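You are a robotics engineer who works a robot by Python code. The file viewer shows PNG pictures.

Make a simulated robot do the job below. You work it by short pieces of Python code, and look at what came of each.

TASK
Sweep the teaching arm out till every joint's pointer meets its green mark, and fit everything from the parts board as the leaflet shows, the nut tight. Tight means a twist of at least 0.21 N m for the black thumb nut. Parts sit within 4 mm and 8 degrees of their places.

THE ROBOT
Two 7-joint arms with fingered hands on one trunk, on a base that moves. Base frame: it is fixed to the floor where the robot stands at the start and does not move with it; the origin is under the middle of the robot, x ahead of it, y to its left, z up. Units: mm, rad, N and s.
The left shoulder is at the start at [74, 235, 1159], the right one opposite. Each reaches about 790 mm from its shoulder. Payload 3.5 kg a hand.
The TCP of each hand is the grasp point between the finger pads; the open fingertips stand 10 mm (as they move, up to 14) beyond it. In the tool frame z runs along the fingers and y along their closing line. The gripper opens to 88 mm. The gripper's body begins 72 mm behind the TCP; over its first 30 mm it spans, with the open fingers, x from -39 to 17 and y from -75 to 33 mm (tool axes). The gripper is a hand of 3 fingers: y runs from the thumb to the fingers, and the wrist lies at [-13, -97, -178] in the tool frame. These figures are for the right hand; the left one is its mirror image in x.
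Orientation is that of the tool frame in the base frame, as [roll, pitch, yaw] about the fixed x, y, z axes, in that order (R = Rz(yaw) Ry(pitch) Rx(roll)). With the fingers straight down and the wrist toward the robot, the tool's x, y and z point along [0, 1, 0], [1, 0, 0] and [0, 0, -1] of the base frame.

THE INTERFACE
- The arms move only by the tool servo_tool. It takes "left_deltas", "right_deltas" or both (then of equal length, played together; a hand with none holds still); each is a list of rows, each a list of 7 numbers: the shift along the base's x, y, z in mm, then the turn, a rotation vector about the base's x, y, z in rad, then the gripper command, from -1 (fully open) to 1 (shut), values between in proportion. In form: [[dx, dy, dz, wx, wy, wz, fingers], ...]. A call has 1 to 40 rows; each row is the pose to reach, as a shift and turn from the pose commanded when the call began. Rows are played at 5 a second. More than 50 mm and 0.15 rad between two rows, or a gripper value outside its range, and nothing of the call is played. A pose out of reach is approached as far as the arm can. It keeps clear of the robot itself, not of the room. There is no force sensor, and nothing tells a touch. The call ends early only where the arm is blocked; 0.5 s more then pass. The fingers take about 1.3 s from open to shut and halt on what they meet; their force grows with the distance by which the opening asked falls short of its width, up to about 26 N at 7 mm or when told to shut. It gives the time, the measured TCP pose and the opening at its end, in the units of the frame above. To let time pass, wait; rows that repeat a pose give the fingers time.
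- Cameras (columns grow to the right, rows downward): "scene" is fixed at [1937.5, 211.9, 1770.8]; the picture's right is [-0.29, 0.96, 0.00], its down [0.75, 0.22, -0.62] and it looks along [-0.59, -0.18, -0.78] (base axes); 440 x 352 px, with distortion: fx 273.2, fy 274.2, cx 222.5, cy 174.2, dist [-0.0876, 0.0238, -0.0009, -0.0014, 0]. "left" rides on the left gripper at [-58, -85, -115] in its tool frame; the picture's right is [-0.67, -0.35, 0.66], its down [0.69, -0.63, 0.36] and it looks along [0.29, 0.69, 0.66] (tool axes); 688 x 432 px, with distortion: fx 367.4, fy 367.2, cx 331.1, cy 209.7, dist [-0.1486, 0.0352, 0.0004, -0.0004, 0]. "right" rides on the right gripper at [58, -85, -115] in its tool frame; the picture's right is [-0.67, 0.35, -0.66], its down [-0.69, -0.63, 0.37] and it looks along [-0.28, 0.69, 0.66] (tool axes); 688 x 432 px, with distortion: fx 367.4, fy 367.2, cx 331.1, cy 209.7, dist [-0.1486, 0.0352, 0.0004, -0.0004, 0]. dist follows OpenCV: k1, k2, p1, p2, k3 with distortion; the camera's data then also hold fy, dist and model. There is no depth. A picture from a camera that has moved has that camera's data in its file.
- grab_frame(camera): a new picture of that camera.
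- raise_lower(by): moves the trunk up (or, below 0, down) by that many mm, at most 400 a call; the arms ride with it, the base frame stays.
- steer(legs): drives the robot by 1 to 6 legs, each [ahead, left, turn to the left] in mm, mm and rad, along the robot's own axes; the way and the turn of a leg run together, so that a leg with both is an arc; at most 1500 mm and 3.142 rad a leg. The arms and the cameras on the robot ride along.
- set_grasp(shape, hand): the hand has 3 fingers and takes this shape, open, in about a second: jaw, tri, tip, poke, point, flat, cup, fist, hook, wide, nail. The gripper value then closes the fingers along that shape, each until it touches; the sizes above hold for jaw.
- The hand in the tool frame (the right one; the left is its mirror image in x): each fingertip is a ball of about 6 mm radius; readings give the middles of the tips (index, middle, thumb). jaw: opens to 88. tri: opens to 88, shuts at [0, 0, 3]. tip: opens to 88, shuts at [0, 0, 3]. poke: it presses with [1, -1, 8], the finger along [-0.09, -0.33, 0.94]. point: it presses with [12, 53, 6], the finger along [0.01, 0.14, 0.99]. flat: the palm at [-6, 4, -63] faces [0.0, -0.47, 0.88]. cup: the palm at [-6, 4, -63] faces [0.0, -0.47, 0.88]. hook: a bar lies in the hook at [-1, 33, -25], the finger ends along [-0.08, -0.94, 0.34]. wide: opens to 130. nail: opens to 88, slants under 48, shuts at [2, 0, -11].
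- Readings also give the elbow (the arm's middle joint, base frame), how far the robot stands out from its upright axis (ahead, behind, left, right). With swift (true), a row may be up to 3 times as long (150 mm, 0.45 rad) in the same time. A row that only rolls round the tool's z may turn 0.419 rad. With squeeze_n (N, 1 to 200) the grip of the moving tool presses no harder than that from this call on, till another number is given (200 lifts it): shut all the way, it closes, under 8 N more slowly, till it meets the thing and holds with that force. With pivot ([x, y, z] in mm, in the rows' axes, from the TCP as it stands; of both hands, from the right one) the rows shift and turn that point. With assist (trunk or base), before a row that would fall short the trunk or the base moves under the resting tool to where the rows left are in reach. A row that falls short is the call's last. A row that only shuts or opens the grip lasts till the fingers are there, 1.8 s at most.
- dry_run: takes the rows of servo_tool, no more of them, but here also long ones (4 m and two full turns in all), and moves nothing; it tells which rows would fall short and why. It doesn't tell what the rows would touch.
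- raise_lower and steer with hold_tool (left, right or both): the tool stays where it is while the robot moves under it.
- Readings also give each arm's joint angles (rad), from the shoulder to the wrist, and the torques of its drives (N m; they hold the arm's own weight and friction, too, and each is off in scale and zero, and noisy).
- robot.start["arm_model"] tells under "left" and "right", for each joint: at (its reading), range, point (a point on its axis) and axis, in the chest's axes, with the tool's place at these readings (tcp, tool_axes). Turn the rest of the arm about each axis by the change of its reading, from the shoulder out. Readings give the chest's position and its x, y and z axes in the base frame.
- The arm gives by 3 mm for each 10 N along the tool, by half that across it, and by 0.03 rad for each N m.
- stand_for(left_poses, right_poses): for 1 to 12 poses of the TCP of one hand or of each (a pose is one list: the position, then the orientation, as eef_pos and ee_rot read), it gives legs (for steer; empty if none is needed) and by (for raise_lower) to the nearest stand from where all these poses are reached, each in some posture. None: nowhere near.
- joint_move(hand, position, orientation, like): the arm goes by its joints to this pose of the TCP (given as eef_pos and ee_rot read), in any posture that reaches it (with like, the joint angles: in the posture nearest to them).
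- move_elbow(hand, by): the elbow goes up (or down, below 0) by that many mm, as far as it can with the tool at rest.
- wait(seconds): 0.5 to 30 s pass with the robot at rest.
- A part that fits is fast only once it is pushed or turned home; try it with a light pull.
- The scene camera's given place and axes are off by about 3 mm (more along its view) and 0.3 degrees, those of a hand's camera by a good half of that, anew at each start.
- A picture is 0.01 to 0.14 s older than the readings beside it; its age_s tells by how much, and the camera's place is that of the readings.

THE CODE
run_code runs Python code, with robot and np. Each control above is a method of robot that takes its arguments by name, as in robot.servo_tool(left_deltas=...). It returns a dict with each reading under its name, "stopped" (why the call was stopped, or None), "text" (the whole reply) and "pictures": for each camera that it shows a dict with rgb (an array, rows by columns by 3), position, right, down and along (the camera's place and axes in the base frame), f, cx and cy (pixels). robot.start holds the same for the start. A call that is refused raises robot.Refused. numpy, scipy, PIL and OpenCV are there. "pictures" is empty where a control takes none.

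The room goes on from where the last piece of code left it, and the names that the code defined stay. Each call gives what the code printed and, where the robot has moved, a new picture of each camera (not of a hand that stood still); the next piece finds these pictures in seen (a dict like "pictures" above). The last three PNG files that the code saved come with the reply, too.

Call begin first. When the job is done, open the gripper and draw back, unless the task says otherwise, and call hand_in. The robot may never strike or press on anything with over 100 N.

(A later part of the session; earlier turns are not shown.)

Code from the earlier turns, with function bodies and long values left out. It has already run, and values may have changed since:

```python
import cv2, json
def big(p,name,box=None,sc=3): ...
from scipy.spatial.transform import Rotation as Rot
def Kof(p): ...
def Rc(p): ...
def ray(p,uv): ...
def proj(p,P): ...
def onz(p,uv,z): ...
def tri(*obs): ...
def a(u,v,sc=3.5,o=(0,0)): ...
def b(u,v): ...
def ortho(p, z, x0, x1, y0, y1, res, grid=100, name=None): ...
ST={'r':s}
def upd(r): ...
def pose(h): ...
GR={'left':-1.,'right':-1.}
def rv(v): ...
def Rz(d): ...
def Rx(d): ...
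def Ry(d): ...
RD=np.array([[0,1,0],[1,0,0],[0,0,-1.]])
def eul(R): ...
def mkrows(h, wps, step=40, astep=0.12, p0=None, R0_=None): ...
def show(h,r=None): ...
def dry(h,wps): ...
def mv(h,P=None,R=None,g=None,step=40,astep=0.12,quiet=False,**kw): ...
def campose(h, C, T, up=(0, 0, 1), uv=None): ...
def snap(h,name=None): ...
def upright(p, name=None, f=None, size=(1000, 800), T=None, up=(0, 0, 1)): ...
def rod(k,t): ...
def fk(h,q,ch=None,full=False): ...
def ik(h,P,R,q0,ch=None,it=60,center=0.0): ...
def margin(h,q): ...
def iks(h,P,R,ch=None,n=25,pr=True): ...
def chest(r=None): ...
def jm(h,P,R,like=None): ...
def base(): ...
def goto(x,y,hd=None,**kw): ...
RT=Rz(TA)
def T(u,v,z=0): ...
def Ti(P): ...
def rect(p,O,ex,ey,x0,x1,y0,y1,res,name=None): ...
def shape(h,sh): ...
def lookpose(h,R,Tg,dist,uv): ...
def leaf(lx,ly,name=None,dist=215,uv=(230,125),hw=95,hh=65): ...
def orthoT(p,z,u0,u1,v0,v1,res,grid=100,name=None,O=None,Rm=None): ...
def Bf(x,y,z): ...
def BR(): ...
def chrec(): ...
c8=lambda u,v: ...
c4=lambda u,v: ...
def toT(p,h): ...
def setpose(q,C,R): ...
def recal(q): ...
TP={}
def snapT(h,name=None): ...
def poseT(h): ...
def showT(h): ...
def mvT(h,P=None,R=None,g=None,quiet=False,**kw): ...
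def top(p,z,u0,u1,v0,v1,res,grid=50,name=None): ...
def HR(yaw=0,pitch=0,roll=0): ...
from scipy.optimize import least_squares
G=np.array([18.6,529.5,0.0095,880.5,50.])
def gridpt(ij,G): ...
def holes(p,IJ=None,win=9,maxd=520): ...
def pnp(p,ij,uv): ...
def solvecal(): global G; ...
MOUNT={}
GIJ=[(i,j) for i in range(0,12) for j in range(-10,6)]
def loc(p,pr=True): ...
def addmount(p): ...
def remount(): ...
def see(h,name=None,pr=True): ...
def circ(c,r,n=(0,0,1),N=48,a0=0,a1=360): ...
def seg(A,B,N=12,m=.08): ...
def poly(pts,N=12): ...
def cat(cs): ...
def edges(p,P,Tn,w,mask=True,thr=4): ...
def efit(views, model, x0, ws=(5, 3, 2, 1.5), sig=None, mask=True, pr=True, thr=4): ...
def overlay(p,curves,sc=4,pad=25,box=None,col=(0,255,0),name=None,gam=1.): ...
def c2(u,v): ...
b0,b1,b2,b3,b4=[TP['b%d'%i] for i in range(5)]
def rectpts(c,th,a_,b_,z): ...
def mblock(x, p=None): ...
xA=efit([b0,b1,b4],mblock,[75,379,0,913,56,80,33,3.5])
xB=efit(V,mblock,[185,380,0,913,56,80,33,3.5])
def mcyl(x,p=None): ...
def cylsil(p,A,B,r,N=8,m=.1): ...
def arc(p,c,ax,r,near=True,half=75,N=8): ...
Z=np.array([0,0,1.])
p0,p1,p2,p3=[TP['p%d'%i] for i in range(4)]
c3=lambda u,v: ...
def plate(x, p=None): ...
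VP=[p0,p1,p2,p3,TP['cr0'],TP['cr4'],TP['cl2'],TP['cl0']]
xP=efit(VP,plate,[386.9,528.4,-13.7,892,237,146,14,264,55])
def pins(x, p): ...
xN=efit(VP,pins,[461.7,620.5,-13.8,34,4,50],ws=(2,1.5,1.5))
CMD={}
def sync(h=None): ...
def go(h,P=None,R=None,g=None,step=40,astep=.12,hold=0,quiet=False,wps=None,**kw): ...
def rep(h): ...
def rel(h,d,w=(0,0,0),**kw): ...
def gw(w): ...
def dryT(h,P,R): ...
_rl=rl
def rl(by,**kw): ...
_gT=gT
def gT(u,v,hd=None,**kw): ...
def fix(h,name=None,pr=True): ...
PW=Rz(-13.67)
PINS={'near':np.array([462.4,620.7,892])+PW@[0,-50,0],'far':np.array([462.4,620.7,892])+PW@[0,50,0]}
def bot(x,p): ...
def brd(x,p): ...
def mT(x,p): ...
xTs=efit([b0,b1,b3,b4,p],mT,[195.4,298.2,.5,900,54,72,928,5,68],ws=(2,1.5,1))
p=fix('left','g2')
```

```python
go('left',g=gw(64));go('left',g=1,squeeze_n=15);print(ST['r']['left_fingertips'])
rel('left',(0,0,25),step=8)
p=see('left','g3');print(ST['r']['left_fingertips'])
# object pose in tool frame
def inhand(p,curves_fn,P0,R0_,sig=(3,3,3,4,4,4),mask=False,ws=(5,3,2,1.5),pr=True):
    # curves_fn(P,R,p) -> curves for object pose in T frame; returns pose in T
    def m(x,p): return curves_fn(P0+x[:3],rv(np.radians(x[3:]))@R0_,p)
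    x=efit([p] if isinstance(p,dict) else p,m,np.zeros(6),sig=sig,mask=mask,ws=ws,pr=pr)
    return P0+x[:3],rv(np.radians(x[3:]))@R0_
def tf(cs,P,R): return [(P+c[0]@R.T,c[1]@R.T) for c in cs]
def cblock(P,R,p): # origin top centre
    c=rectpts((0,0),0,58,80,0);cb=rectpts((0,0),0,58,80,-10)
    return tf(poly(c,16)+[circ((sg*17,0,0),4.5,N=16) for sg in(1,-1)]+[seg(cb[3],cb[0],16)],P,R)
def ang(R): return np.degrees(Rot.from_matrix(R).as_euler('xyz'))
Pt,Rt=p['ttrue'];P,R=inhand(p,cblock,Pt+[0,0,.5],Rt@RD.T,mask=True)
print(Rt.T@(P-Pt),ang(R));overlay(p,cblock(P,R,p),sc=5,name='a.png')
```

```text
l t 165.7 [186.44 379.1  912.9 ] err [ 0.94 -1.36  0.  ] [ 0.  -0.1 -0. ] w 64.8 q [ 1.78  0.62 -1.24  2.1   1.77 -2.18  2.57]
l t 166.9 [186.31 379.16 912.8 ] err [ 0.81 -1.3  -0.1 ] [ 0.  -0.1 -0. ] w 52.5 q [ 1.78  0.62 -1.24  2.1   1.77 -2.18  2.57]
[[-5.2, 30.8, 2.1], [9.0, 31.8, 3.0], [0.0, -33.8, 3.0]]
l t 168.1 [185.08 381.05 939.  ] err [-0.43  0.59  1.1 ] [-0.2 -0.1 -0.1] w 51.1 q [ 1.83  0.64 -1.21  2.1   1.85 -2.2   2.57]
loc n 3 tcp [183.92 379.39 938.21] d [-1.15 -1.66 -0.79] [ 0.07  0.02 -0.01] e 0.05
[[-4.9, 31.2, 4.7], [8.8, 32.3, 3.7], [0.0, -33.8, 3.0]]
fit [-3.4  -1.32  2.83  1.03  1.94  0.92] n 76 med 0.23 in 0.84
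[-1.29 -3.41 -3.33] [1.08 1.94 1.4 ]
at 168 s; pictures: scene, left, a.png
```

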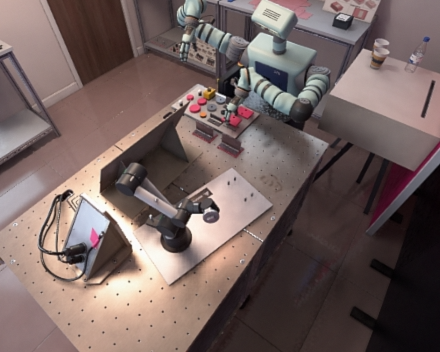

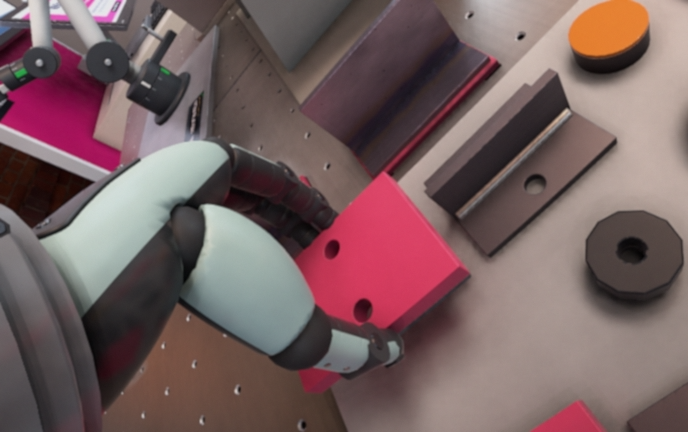

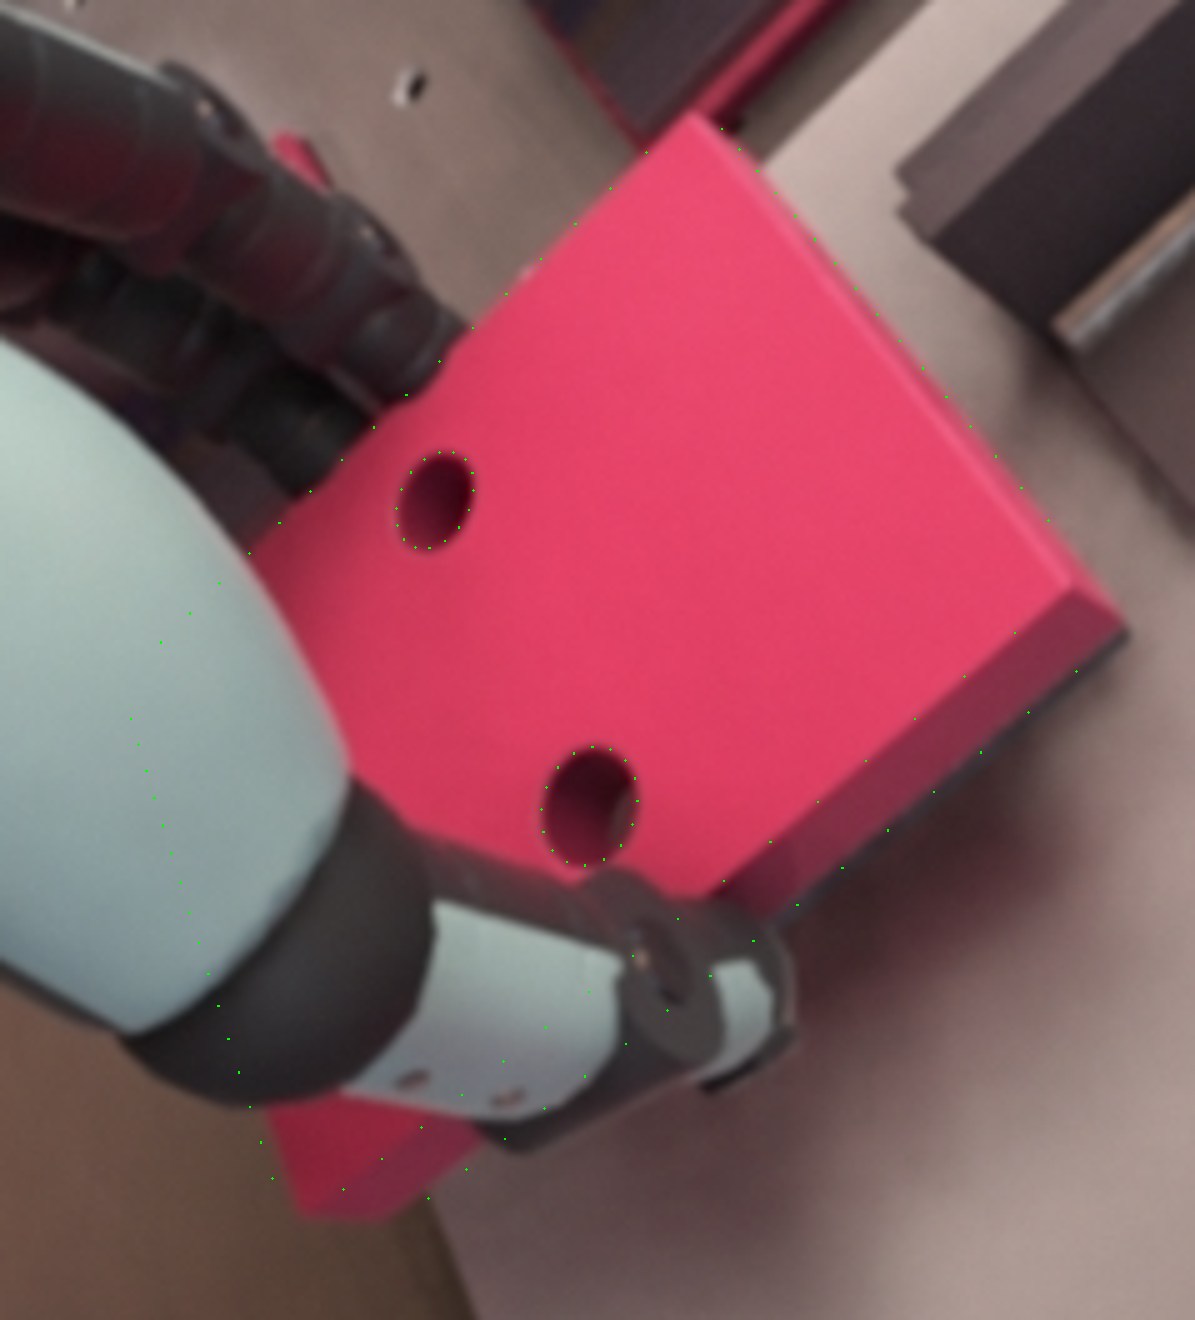

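```python
def boxedges(P,R,p,lo,hi,N=16,skip=()):
    c=R.T@(p['position']-P);o=[];lo=np.array(lo,float);hi=np.array(hi,float)
    for ax in range(3):
        i,j=[k for k in range(3) if k!=ax]
        for si in(0,1):
            for sj in(0,1):
                vis=((c[i]>hi[i]) if si else (c[i]<lo[i])) or ((c[j]>hi[j]) if sj else (c[j]<lo[j]))
                key=(ax,si,sj)
                A=np.zeros(3);A[i]=hi[i] if si else lo[i];A[j]=hi[j] if sj else lo[j];B=A.copy();A[ax]=lo[ax];B[ax]=hi[ax]
                if vis and key not in skip: o.append(seg(A,B,max(3,int(N*min(1,(hi[ax]-lo[ax])/50)))))
    return o
def pmask(*polys):
    m=np.zeros((432,688),np.uint8)
    for q in polys: cv2.fillPoly(m,[np.array(q,np.int32)],1)
    return m
MB=pmask([(0,130),(230,135),(312,183),(340,215),(325,235),(302,252),(333,308),(345,318),(385,320),(408,343),(403,368),(345,384),(300,376),(180,305),(100,432),(0,432)])
def mk_block(P0,R0_):
    def f(P,R,p): return tf(boxedges(P0,R0_,p,(-29,-40,-10),(29,40,0),24)+[circ((sg*17,0,0),4.55,N=24) for sg in(1,-1)],P,R)
    return f
P0,R0_=Pt+[-1,0,1.5],Rt@RD.T
f=mk_block(P0,R0_);P,R=inhand(p,f,P0,R0_,mask=MB,ws=(6,4,2,1.5,1))
print(Rt.T@(P-Pt),ang(R));overlay(p,f(P,R,p),sc=5,name='a.png')
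```

```text
fit [-0.37  0.33 -1.14  0.73  0.09  0.33] n 127 med 0.15 in 0.87
[ 0.34 -1.36 -0.36] [0.74 0.09 0.79]
at 168 s; pictures: a.png
```

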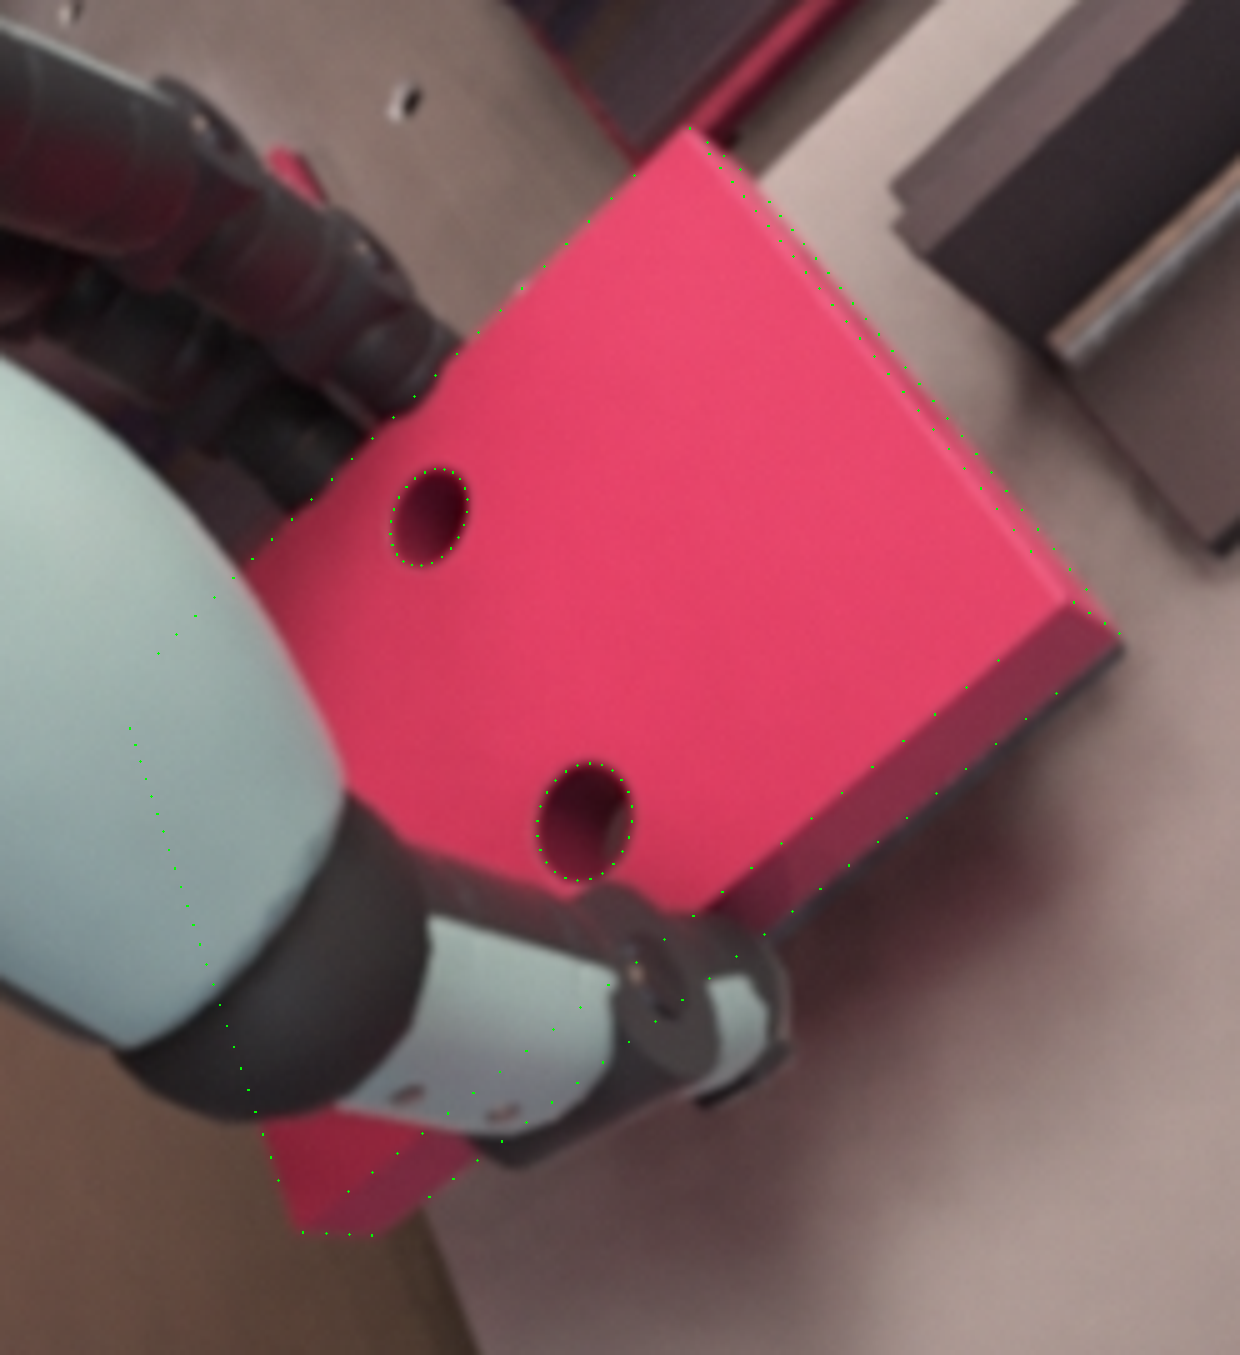

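```python
HELD={}
def hold(h,p,P,R):
    Pt,Rt=p['ttrue'];HELD[h]=(Rt.T@(P-Pt),Rt.T@R)
def toolfor(h,P,R):
    t,Ro=HELD[h];Rt=R@Ro.T;return np.array(P,float)-Rt@t,Rt
def objpose(h,p):
    Pt,Rt=p['ttrue'];t,Ro=HELD[h];return Pt+Rt@t,Rt@Ro
hold('left',p,P,R);CMD['left']=p['ttrue']
def measure(h,mk,mask,name=None,ws=(3,2,1.5,1),sig=(2,2,2,2,2,2)):
    p=see(h,name);P0,R0_=objpose(h,p);f=mk(P0,R0_);P,R=inhand(p,f,P0,R0_,mask=mask,ws=ws,sig=sig);hold(h,p,P,R)
    p['curves']=f(P,R,p);print('obj',P,ang(R),'in hand',HELD[h][0]);return p,P,R
rel('left',(0,0,70))
Pg=PINS['near']+[0,0,38]
go('left',*toolfor('left',Pg+[0,0,70],PW));go('left',*toolfor('left',Pg,PW),step=25)
p,P,R=measure('left',mk_block,MB);CMD['left']=p['ttrue'];print('off',P-Pg,ang(R@PW.T))
overlay(p,p['curves']+pins(xN,p)+plate(xP),sc=3.3,box=(250,0,688,432),name='a.png')
```

```text
l t 169.0 [ 187.26  378.34 1009.2 ] err [ 3.34 -1.05  0.99] [-0.   0.1  0.1] w 51.0 q [ 1.97  0.68 -1.14  2.03  2.03 -2.22  2.51]
l t 171.7 [ 453.46  572.67 1000.5 ] err [1.64 1.22 0.86] [0.  0.2 0.4] w 50.9 q [ 1.59  0.73 -0.6   1.1   1.51 -1.72  0.83]
l t 172.8 [451.87 568.66 930.6 ] err [ 0.04 -2.8   0.96] [0.  0.1 0.4] w 51.0 q [ 1.45  0.72 -0.62  1.17  1.41 -1.58  0.81]
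loc n 8 tcp [451.97 569.32 929.45] d [ 0.1   0.66 -1.15] [-0.14  0.   -0.09] e 0.10
fit [-0.16  0.23  0.09  0.63 -0.49 -0.78] n 112 med 0.09 in 0.97
obj [450.57 570.2  929.9 ] [  0.53  -0.16 -14.12] in hand [ 0.52 -1.57 -0.46]
off [-0.02 -1.91 -0.1 ] [ 0.48 -0.28 -0.45]
at 173 s; pictures: scene, left, a.png
```

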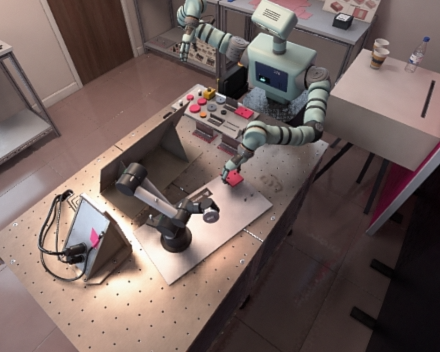

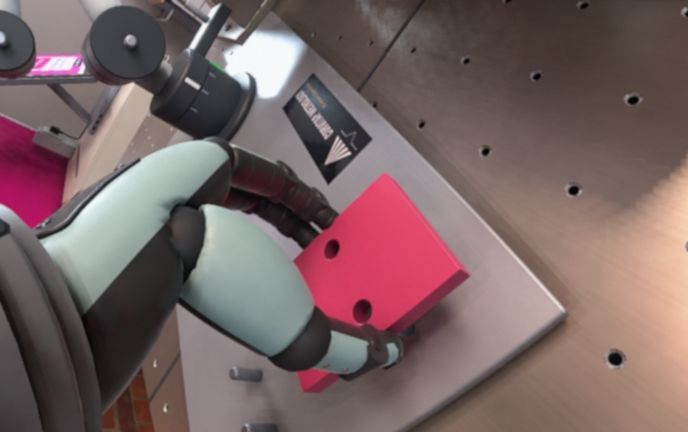

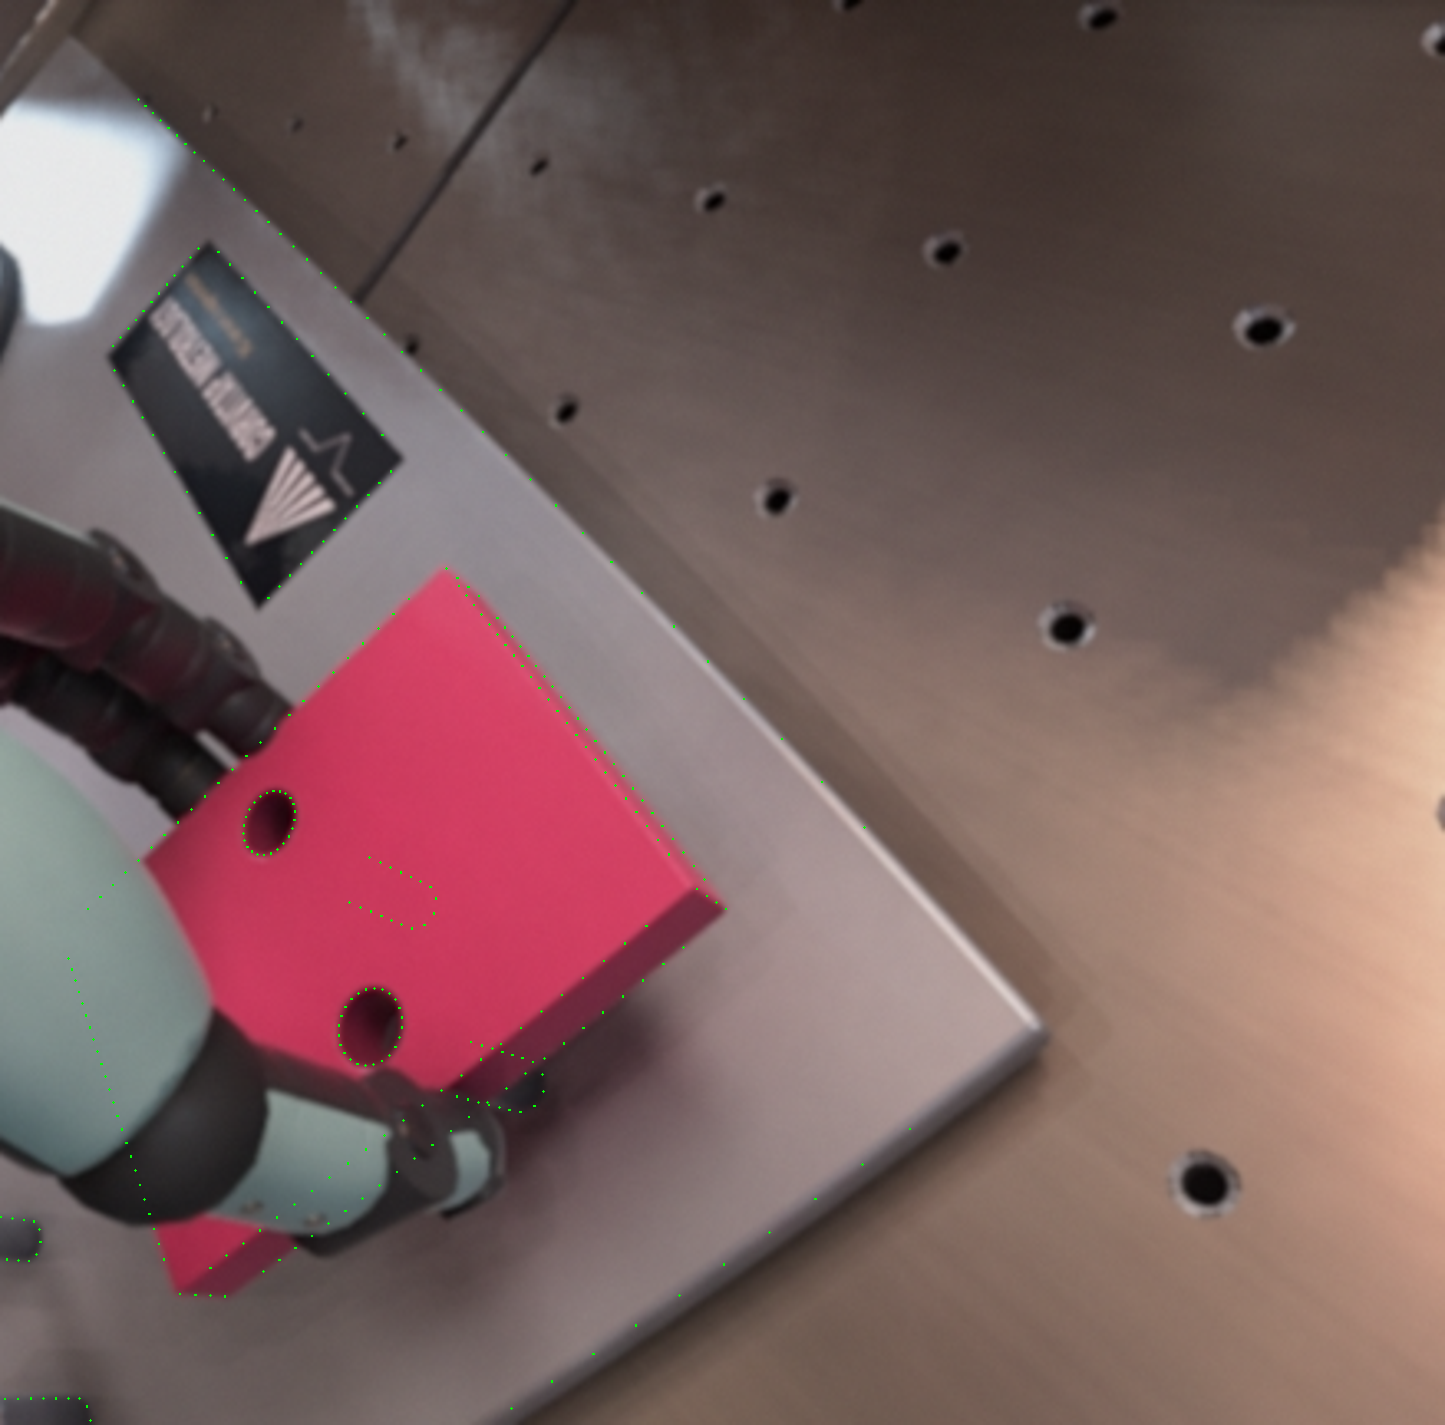

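```python
def align(h,mk,mask,Pg,Rg,n=4,tol=.35,atol=.6,gain=1.,first=None):
    for i in range(n+1):
        p,P,R=first if (first and i==0) else measure(h,mk,mask)
        e=Pg-P;w=Rot.from_matrix(Rg@R.T).as_rotvec();print(' off',-e,np.degrees(-w))
        if (np.abs(e).max()<tol and np.degrees(np.abs(w)).max()<atol) or i==n: break
        Pt,Rt=p['ttrue'];Pn,Rn=toolfor(h,Pg,Rg)
        go(h,CMD[h][0]+gain*(Pn-Pt),rv(w*gain)@CMD[h][1],hold=1,quiet=True)
    return p,P,R
Pg=PINS['near']+[0,0,33]
p,P,R=align('left',mk_block,MB,Pg,PW,first=(p,P,R));rep('left')
```

```text
off [-0.02 -1.91  4.9 ] [ 0.48 -0.28 -0.45]
loc n 8 tcp [451.56 571.3  924.49] d [ 0.39 -0.94  0.19] [-0.13  0.05 -0.11] e 0.07
fit [-0.07 -0.07 -0.09  0.05 -0.13  0.2 ] n 109 med 0.09 in 1.00
obj [450.07 572.1  924.85] [ -0.02  -0.26 -13.42] in hand [ 0.44 -1.63 -0.37]
 off [-0.51 -0.01 -0.15] [-0.08 -0.25  0.25]
loc n 8 tcp [453.02 571.96 925.61] d [ 0.46 -0.26  0.11] [-0.1  0.1  0. ] e 0.09
fit [-0.09 -0.03  0.07 -0.04  0.03 -0.03] n 111 med 0.07 in 0.98
obj [451.45 572.76 926.04] [ -0.07  -0.2  -13.92] in hand [ 0.39 -1.71 -0.44]
 off [0.87 0.64 1.04] [-0.11 -0.18 -0.25]
loc n 8 tcp [452.22 570.95 923.72] d [ 0.06  0.79 -0.28] [-0.13  0.04 -0.06] e 0.07
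fit [ 0.04  0.04 -0.11  0.01 -0.02  0.02] n 110 med 0.10 in 0.99
obj [450.68 571.76 924.06] [  0.23   0.22 -13.44] in hand [ 0.43 -1.68 -0.33]
 off [ 0.1  -0.36 -0.94] [0.27 0.16 0.23]
loc n 8 tcp [452.62 572.02 924.88] d [-0.9  -0.78 -0.22] [-0.14  0.1  -0.08] e 0.09
fit [-0.07 -0.01 -0.01  0.05 -0.01  0.01] n 110 med 0.08 in 0.99
obj [451.02 572.83 925.19] [ -0.02  -0.1  -13.42] in hand [ 0.41 -1.75 -0.32]
 off [0.44 0.71 0.19] [-0.04 -0.1   0.25]
l t 174.8 [453.52 572.8  925.1 ] err [1.99 1.83 0.51] [ 0.1 -0.3  0.3] w 51.0 q [ 1.44  0.72 -0.62  1.17  1.41 -1.58  0.81]
at 175 s; pictures: scene, left
```

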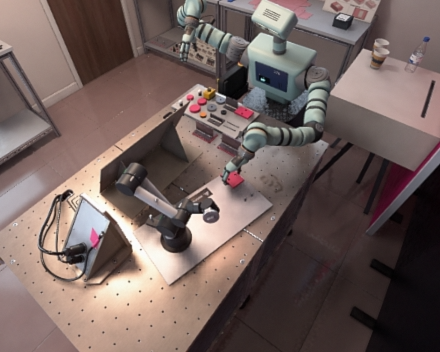

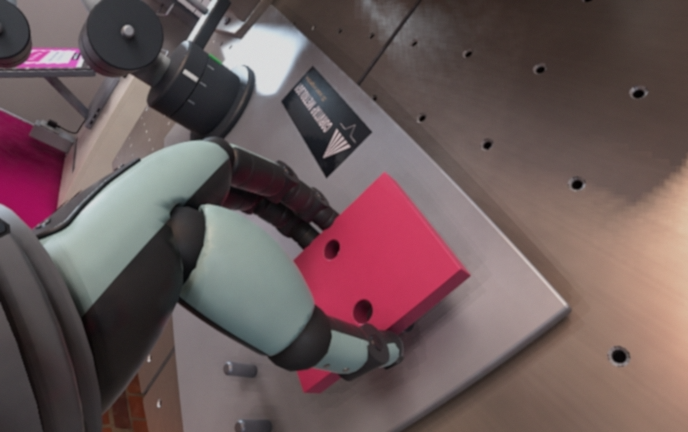

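```python
rel('left',(-.3,-.4,-10),step=3)
p,P,R=measure('left',mk_block,MB);print(P-PINS['near'],ang(R@PW.T),ST['r']['left_fingertips'])
```

```text
l t 175.9 [452.08 571.51 914.7 ] err [0.85 0.95 0.11] [ 0.1 -0.3  0.3] w 51.1 q [ 1.42  0.71 -0.62  1.17  1.39 -1.56  0.81]
loc n 7 tcp [452.27 571.03 915.59] d [ 0.19 -0.48  0.89] [-0.16  0.03 -0.01] e 0.07
fit [ 0.01 -0.03 -0.03 -0.01 -0.    0.04] n 112 med 0.09 in 0.98
obj [450.68 571.81 915.87] [ -0.05  -0.15 -13.38] in hand [ 0.38 -1.72 -0.29]
[ 0.1  -0.31 23.87] [-0.08 -0.14  0.29] [[-4.9, 30.6, 2.9], [9.2, 31.1, 3.2], [0.0, -34.3, 2.7]]
at 176 s; pictures: scene, left
```

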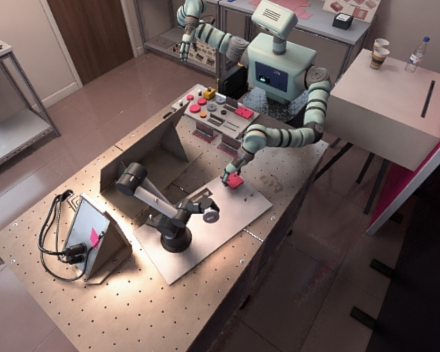

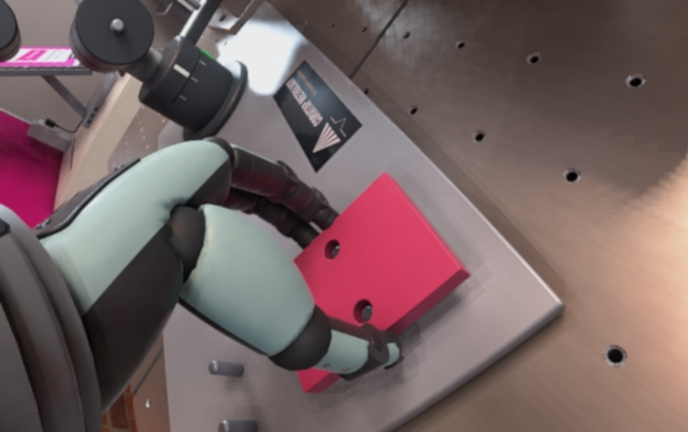

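```python
rel('left',(0,0,-13.5),step=3)
p,P,R=measure('left',mk_block,MB);print(P-PINS['near'],ang(R@PW.T),ST['r']['left_fingertips'])
```

```text
l t 177.2 [452.85 570.31 904.1 ] err [ 1.62 -0.26  3.01] [ 0.2 -0.3 -0.1] w 51.2 q [ 1.4   0.71 -0.62  1.17  1.38 -1.53  0.78]
loc n 6 tcp [452.77 570.68 903.31] d [-0.08  0.37 -0.79] [-0.11  0.12 -0.06] e 0.07
fit [-0.01 -0.2   0.29  0.58 -0.31  0.15] n 126 med 0.14 in 0.92
obj [451.18 571.26 903.89] [  0.7   -0.1  -13.74] in hand [ 0.18 -1.69 -0.57]
[ 0.6  -0.85 11.89] [ 0.66 -0.26 -0.07] [[-4.9, 30.6, 2.9], [9.2, 31.1, 3.2], [0.0, -34.3, 2.7]]
at 177 s; pictures: scene, left
```

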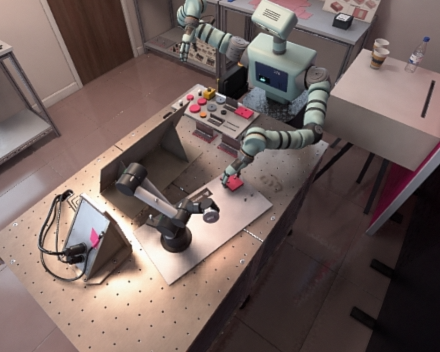

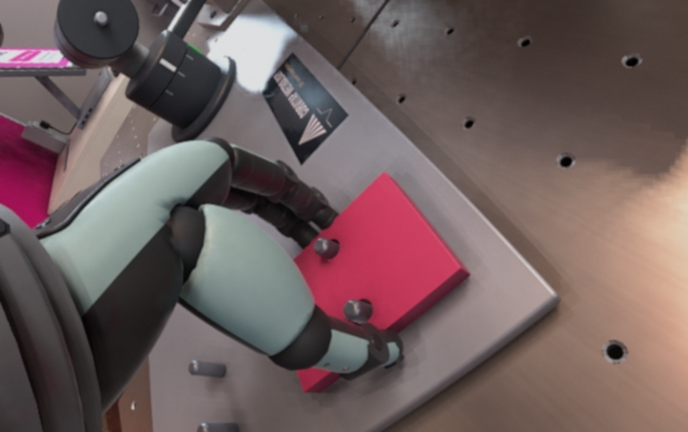

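```python
rel('left',(0,0,1.5),quiet=True);go('left',g=gw(76),hold=2);rel('left',(0,0,45),step=15)
p=fix('left');P0=PINS['near']+[0,0,10];f=mk_block(P0,PW);P,R=inhand(p,f,P0,PW,mask=True,ws=(3,2,1.5,1));print(P-PINS['near'],ang(R@PW.T))
overlay(p,f(P,R,p),sc=6,name='a.png')
```

```text
l t 179.3 [452.16 572.72 905.2 ] err [0.93 2.15 2.61] [ 0.2 -0.3 -0.1] w 76.0 q [ 1.4   0.71 -0.62  1.17  1.38 -1.53  0.79]
l t 180.4 [451.33 572.09 949.8 ] err [0.1  1.52 2.21] [ 0.2 -0.3 -0.1] w 76.0 q [ 1.48  0.72 -0.6   1.15  1.45 -1.63  0.81]
loc n 10 tcp [451.89 572.18 949.98] d [0.56 0.1  0.18] [-0.25  0.06 -0.01] e 0.06
fit [-0.41 -0.58 -0.42  0.64 -0.39  0.24] n 153 med 0.13 in 0.80
[-0.41 -0.58  9.58] [ 0.64 -0.39  0.24]
at 180 s; pictures: scene, left, a.png
```

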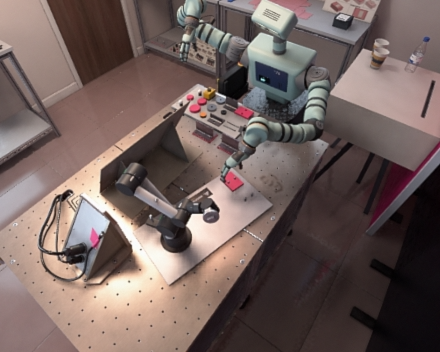

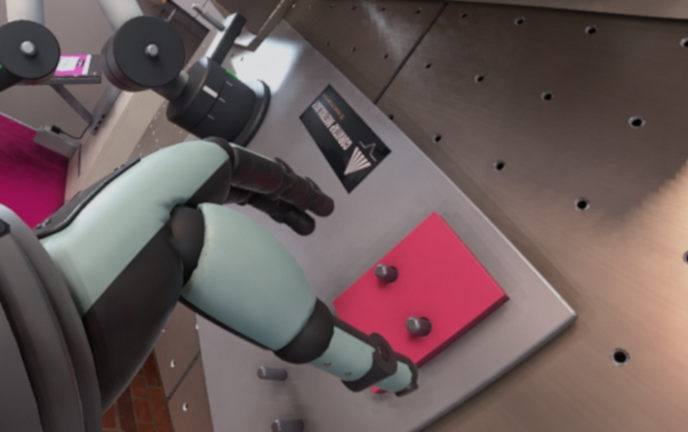

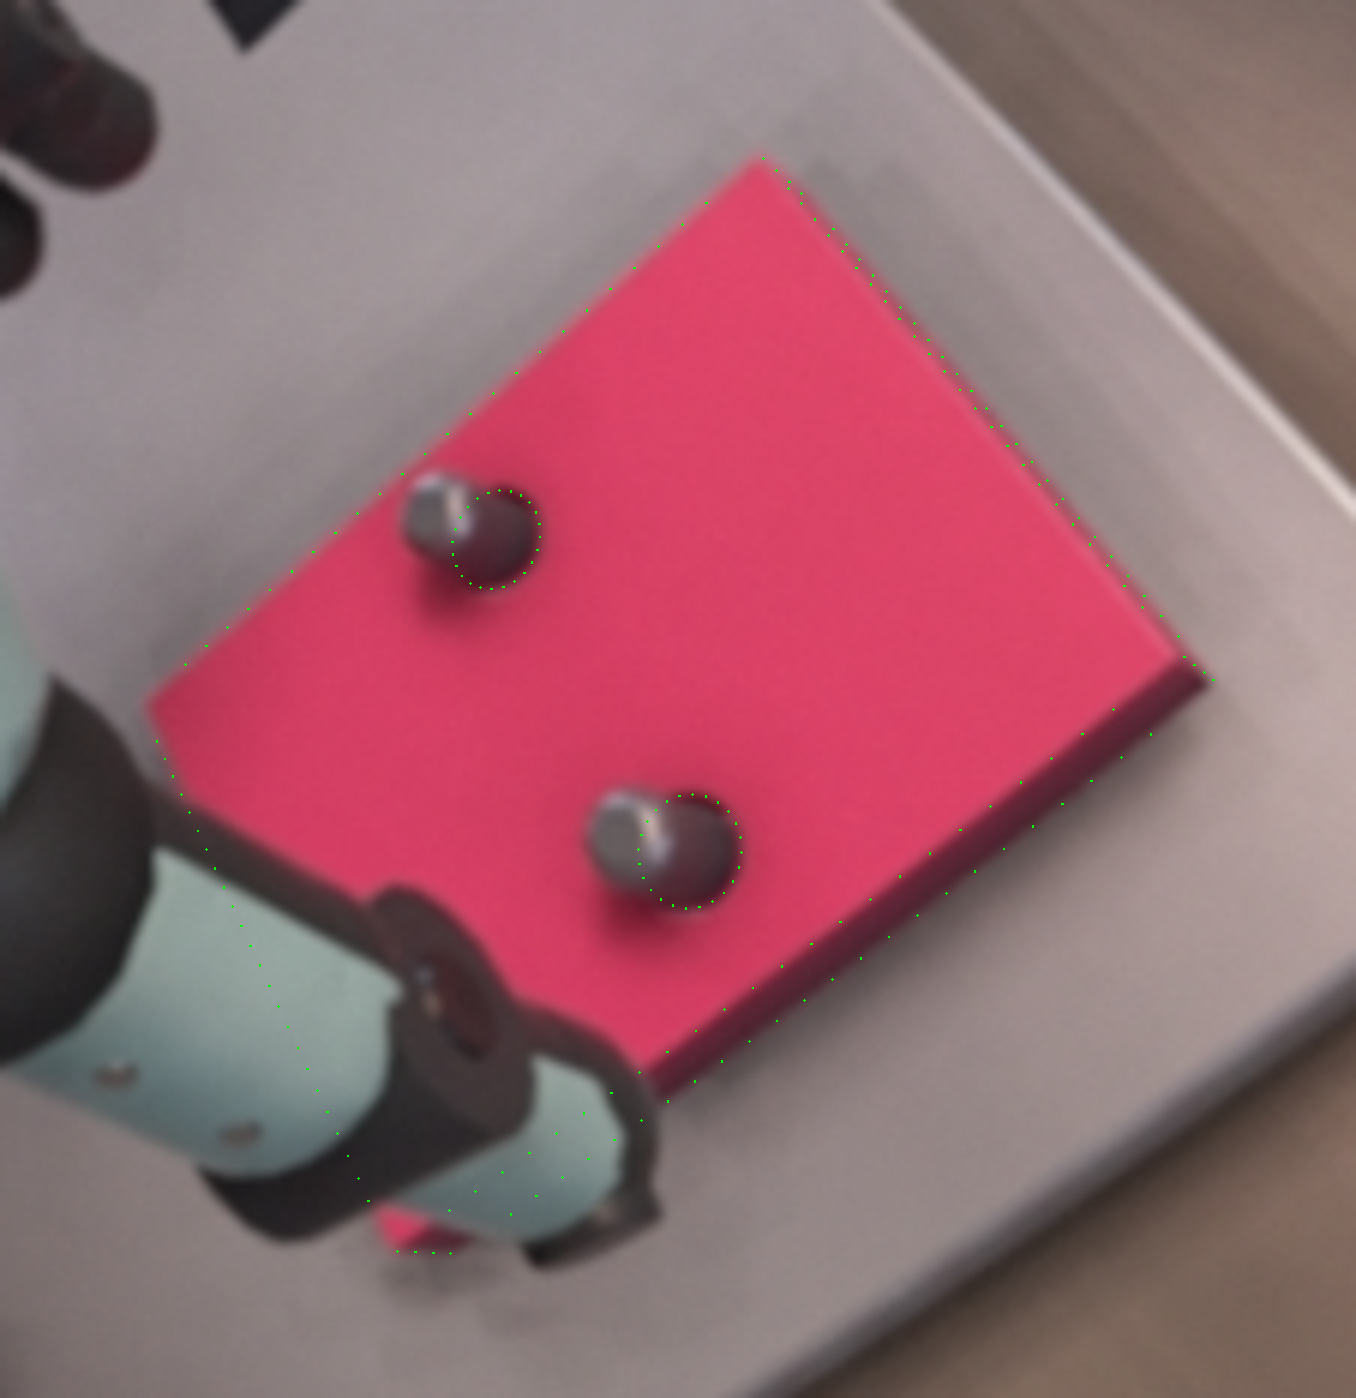

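```python
go('left',(330,560,1020),HR(0));gT(-375,392,0)
go('left',(74.9,379.0,960),HR(0.4),gw(78))
p=fix('left');x=efit([p],mblock,xA,sig=[5,5,2,.01,.01,.01,.01,.01])
go('left',(x[0],x[1],912.0),HR(x[2]),step=15)
p=see('left')
```

```text
l t 181.7 [ 327.11  558.53 1018.3 ] err [-2.89 -1.47 -1.7 ] [-0.1 -0.2  0.2] w 76.0 q [ 1.54  0.98 -0.71  1.79  1.76 -2.09  1.69]
base [444.9, 185.9, -0.355] None t 183.8
  T [-384.28  387.89] 0.2
l t 185.4 [ 75.35 378.99 958.9 ] err [ 0.45 -0.01 -1.1 ] [ 0.1 -0.   0.3] w 77.7 q [ 1.84  0.66 -1.14  2.08  1.92 -2.26  2.55]
loc n 2 tcp [ 75.9  378.57 959.27] d [ 0.55 -0.42  0.37] [ 0.06 -0.02  0.06] e 0.06
fit [ 74.87 379.16   0.3  912.85  58.01  79.99  34.05   4.52] n 65 med 0.11 in 0.97
l t 187.3 [ 75.93 381.13 912.9 ] err [1.06 1.97 0.9 ] [ 0.1  0.1 -0.3] w 77.7 q [ 1.74  0.64 -1.19  2.11  1.77 -2.22  2.54]
loc n 1 tcp [ 76.03 381.38 912.98] d [0.1  0.25 0.08] [0.02 0.   0.  ] e 0.01
at 187 s; pictures: scene, right, left
```

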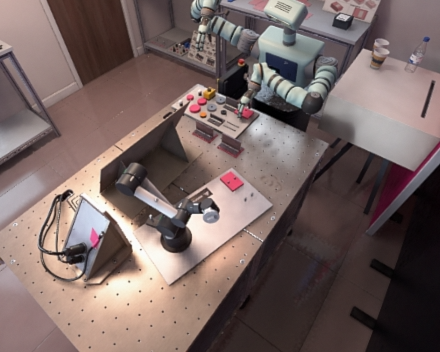

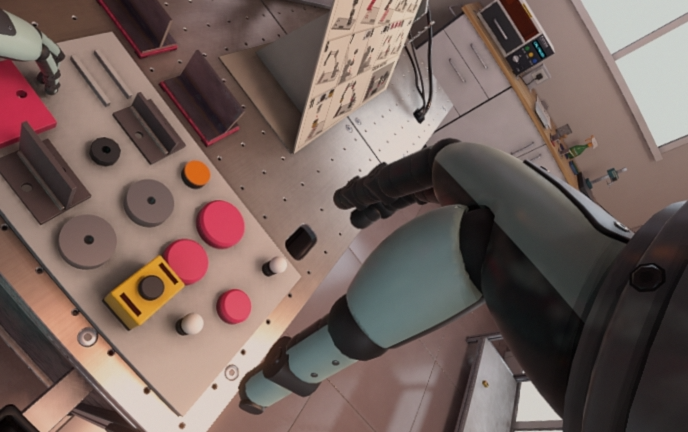

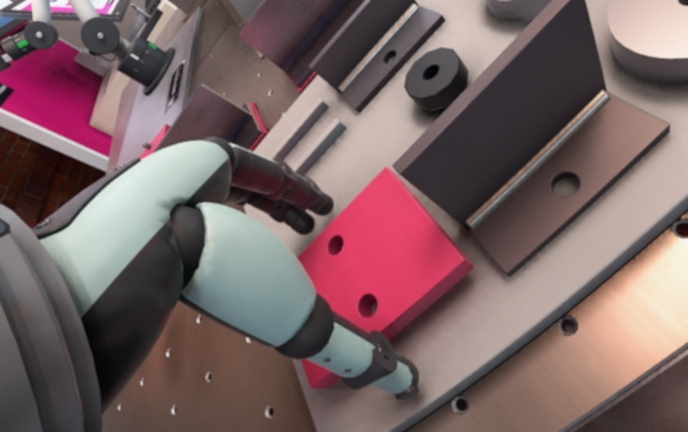

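```python
rel('left',(-.5,-1.7,-.3),g=gw(64),hold=1);go('left',g=1,squeeze_n=15)
rel('left',(0,1.5,50),step=10);rel('left',(40,40,45))
p=see('left');CMD['left']=p['ttrue'];HELD['left']=(np.array([0,-1.5,-.3]),RD.T);p,P,R=measure('left',mk_block,MB,ws=(6,4,2,1.5,1),sig=(3,3,3,4,4,4))
gT(-266,396,0)
Pg=PINS['far']+[0,0,33]
go('left',*toolfor('left',Pg+[0,0,70],PW));go('left',*toolfor('left',Pg+[0,0,8],PW),step=25)
p,P,R=align('left',mk_block,MB,Pg,PW,n=3,tol=.6,gain=.9)
```

```text
l t 188.2 [ 74.84 379.76 911.3 ] err [ 0.47  2.31 -0.4 ] [ 0.1  0.1 -0.3] w 64.5 q [ 1.72  0.62 -1.19  2.1   1.76 -2.24  2.54]
l t 189.1 [ 74.72 379.82 911.5 ] err [ 0.34  2.36 -0.2 ] [ 0.1  0.1 -0.3] w 54.1 q [ 1.72  0.62 -1.19  2.1   1.76 -2.24  2.54]
l t 190.9 [ 74.19 380.37 964.5 ] err [-0.18  1.41  2.8 ] [-0.   0.3 -0.3] w 51.9 q [ 1.84  0.66 -1.13  2.08  1.93 -2.26  2.54]
l t 191.7 [ 115.43  423.97 1007.6 ] err [1.06 5.02 0.9 ] [-0.   0.3 -0.3] w 51.8 q [ 1.82  0.8  -1.01  2.01  1.96 -2.23  2.3 ]
loc n 5 tcp [ 115.32  424.11 1007.37] d [-0.11  0.14 -0.23] [-0.01 -0.02 -0.02] e 0.04
loc n 5 tcp [ 115.33  424.1  1007.4 ] d [-0.1   0.13 -0.2 ] [-0.01 -0.03 -0.02] e 0.04
fit [ 1.27  0.31 -0.57 -1.   -0.73 -0.55] n 132 med 0.22 in 0.89
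obj [ 115.1   424.41 1007.13] [-1.02 -0.59 -0.6 ] in hand [ 0.31 -0.23  0.27]
base [555.9, 153.1, -0.36] None t 193.8
  T [-268.82  396.04] -0.1
l t 196.7 [471.5  666.64 996.6 ] err [-2.87 -2.29  1.34] [0.  0.2 0. ] w 51.3 q [ 1.57  0.8  -0.52  0.91  1.51 -1.67  0.55]
l t 197.8 [472.75 668.71 933.  ] err [-1.62 -0.22 -0.26] [0.  0.2 0. ] w 52.4 q [ 1.44  0.79 -0.53  0.98  1.45 -1.55  0.53]
loc n 1 tcp [474.08 668.07 933.04] d [ 1.32 -0.64  0.04] [-0.01 -0.   -0.01] e 0.01
fit [-0.63 -0.41  0.92  1.54 -0.06  0.96] n 136 med 0.15 in 0.99
obj [473.3  668.01 933.7 ] [  1.47   0.42 -12.62] in hand [-0.22 -0.76 -0.65]
 off [-0.92 -1.27  8.7 ] [1.52 0.07 1.04]
loc n 1 tcp [473.25 671.23 925.33] d [ 0.37  0.01 -1.07] [ 0.   -0.01 -0.03] e 0.01
fit [-0.01 -0.08 -0.15 -0.01 -0.09  0.27] n 129 med 0.12 in 1.00
obj [472.46 671.12 925.83] [ -0.07  -0.12 -13.32] in hand [-0.3  -0.74 -0.5 ]
 off [-1.75  1.84  0.83] [-0.1  -0.1   0.35]
loc n 1 tcp [475.41 668.45 925.28] d [ 0.06 -1.01  1.38] [-0.02  0.01  0.  ] e 0.01
fit [-0.01 -0.02  0.06  0.01  0.    0.03] n 130 med 0.12 in 0.99
obj [474.61 668.33 925.85] [ -0.09   0.05 -13.86] in hand [-0.32 -0.74 -0.56]
 off [ 0.4  -0.95  0.85] [-0.08  0.07 -0.19]
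loc n 1 tcp [475.64 668.89 924.42] d [-0.3  -1.01  0.92] [-0.02 -0.   -0.02] e 0.02
fit [-0.03 -0.01  0.06  0.03 -0.01 -0.01] n 131 med 0.11 in 0.98
obj [474.81 668.76 925.05] [ -0.05  -0.01 -13.82] in hand [-0.34 -0.77 -0.62]
 off [ 0.6  -0.52  0.05] [-0.05  0.   -0.15]
at 200 s; pictures: scene, right, left
```

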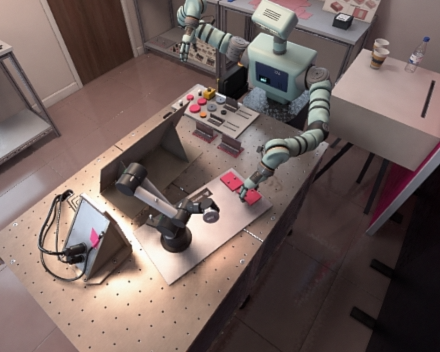

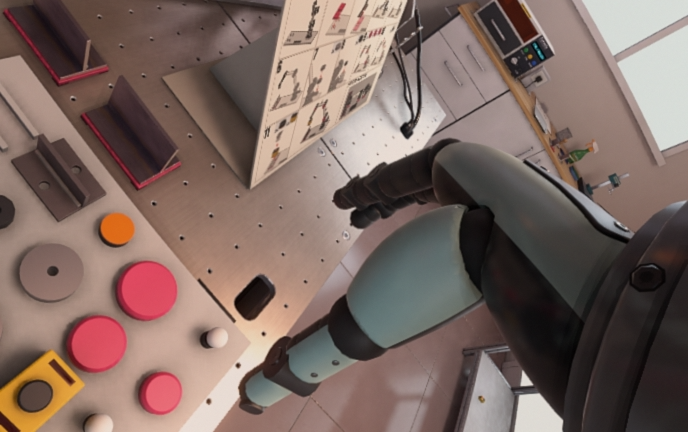

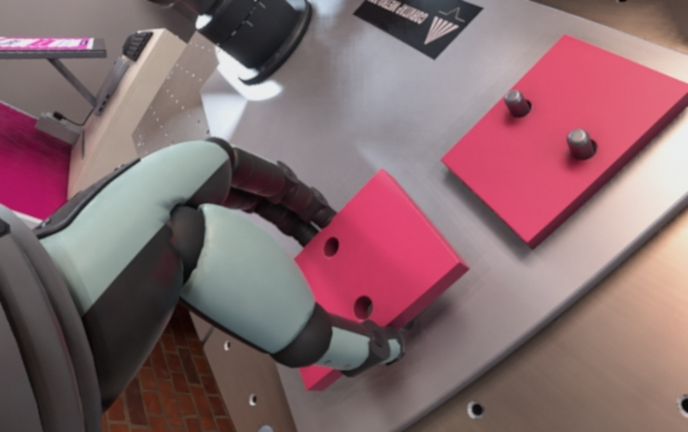

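```python
LM={'fn':lambda p:[], 'mask':True}
def loc(p,pr=True):
    ij,uv=holes(p,GIJ)
    C0,R0_=p['position'].copy(),Rc(p);tcp=p['tool'][0];x=np.zeros(6)
    cv=LM['fn'](p);ne=0
    for w in ((3,1.5,1) if cv else (1,)):
        if cv:
            q=setpose(dict(p),C0+x[:3],rv(x[3:])@R0_);P,Tn=cat(cv);t,nn,ok=edges(q,P,Tn,w,LM['mask'],thr=6);p['sm']=q['sm'];P,t,nn=P[ok],t[ok],nn[ok];ne=len(P)
        def f(x):
            q=setpose(dict(p),C0+x[:3],rv(x[3:])@R0_);o=[(x[:3]+np.cross(x[3:],tcp-C0))/.55,x[3:]/.0013]
            if len(ij): o.append((np.atleast_2d(proj(q,gridpt(ij,G)))-uv).ravel()/.15)
            if ne:
                r=((np.atleast_2d(proj(q,P))-t)*nn).sum(1)/.6;s_=max(w/3,.4)/.6;o.append(np.sign(r)*s_*np.sqrt(np.log1p((r/s_)**2)))
            return np.concatenate(o)
        r=least_squares(f,x,loss='soft_l1',f_scale=2.,x_scale=[1,1,1,.003,.003,.003]);x=r.x
    setpose(p,C0+x[:3],rv(x[3:])@R0_);t,Rm=MOUNT[p['h']];R=Rc(p)@Rm.T;p['ttrue']=(p['position']-R@t,R)
    if pr: print('loc n',len(ij),ne,'tcp',p['ttrue'][0],'d',x[:3]+np.cross(x[3:],tcp-C0),np.degrees(x[3:]))
    return p
bn=tf(poly(rectpts((0,0),0,58,80,0),20),PINS['near']+[-.2,-.3,9.8],PW)
LM['fn']=lambda p:plate(xP)
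LM['mask']=MB|pmask([(290,250),(385,160),(478,265),(310,400)])
p,P,R=measure('left',mk_block,MB);print(P-Pg)
overlay(p,p['curves']+pins(xN,p)+plate(xP)+bn,sc=3.3,box=(250,0,688,432),name='a.png')
```

```text
loc n 1 61 tcp [476.06 669.24 924.06] d [ 0.73 -0.5  -0.7 ] [-0.03  0.03  0.01]
fit [-0.01  0.    0.01 -0.02  0.02  0.  ] n 131 med 0.11 in 0.98
obj [475.22 669.11 924.7 ] [ -0.09   0.03 -13.79] in hand [-0.34 -0.78 -0.63]
[ 1.01 -0.17 -0.3 ]
at 200 s; pictures: a.png
```

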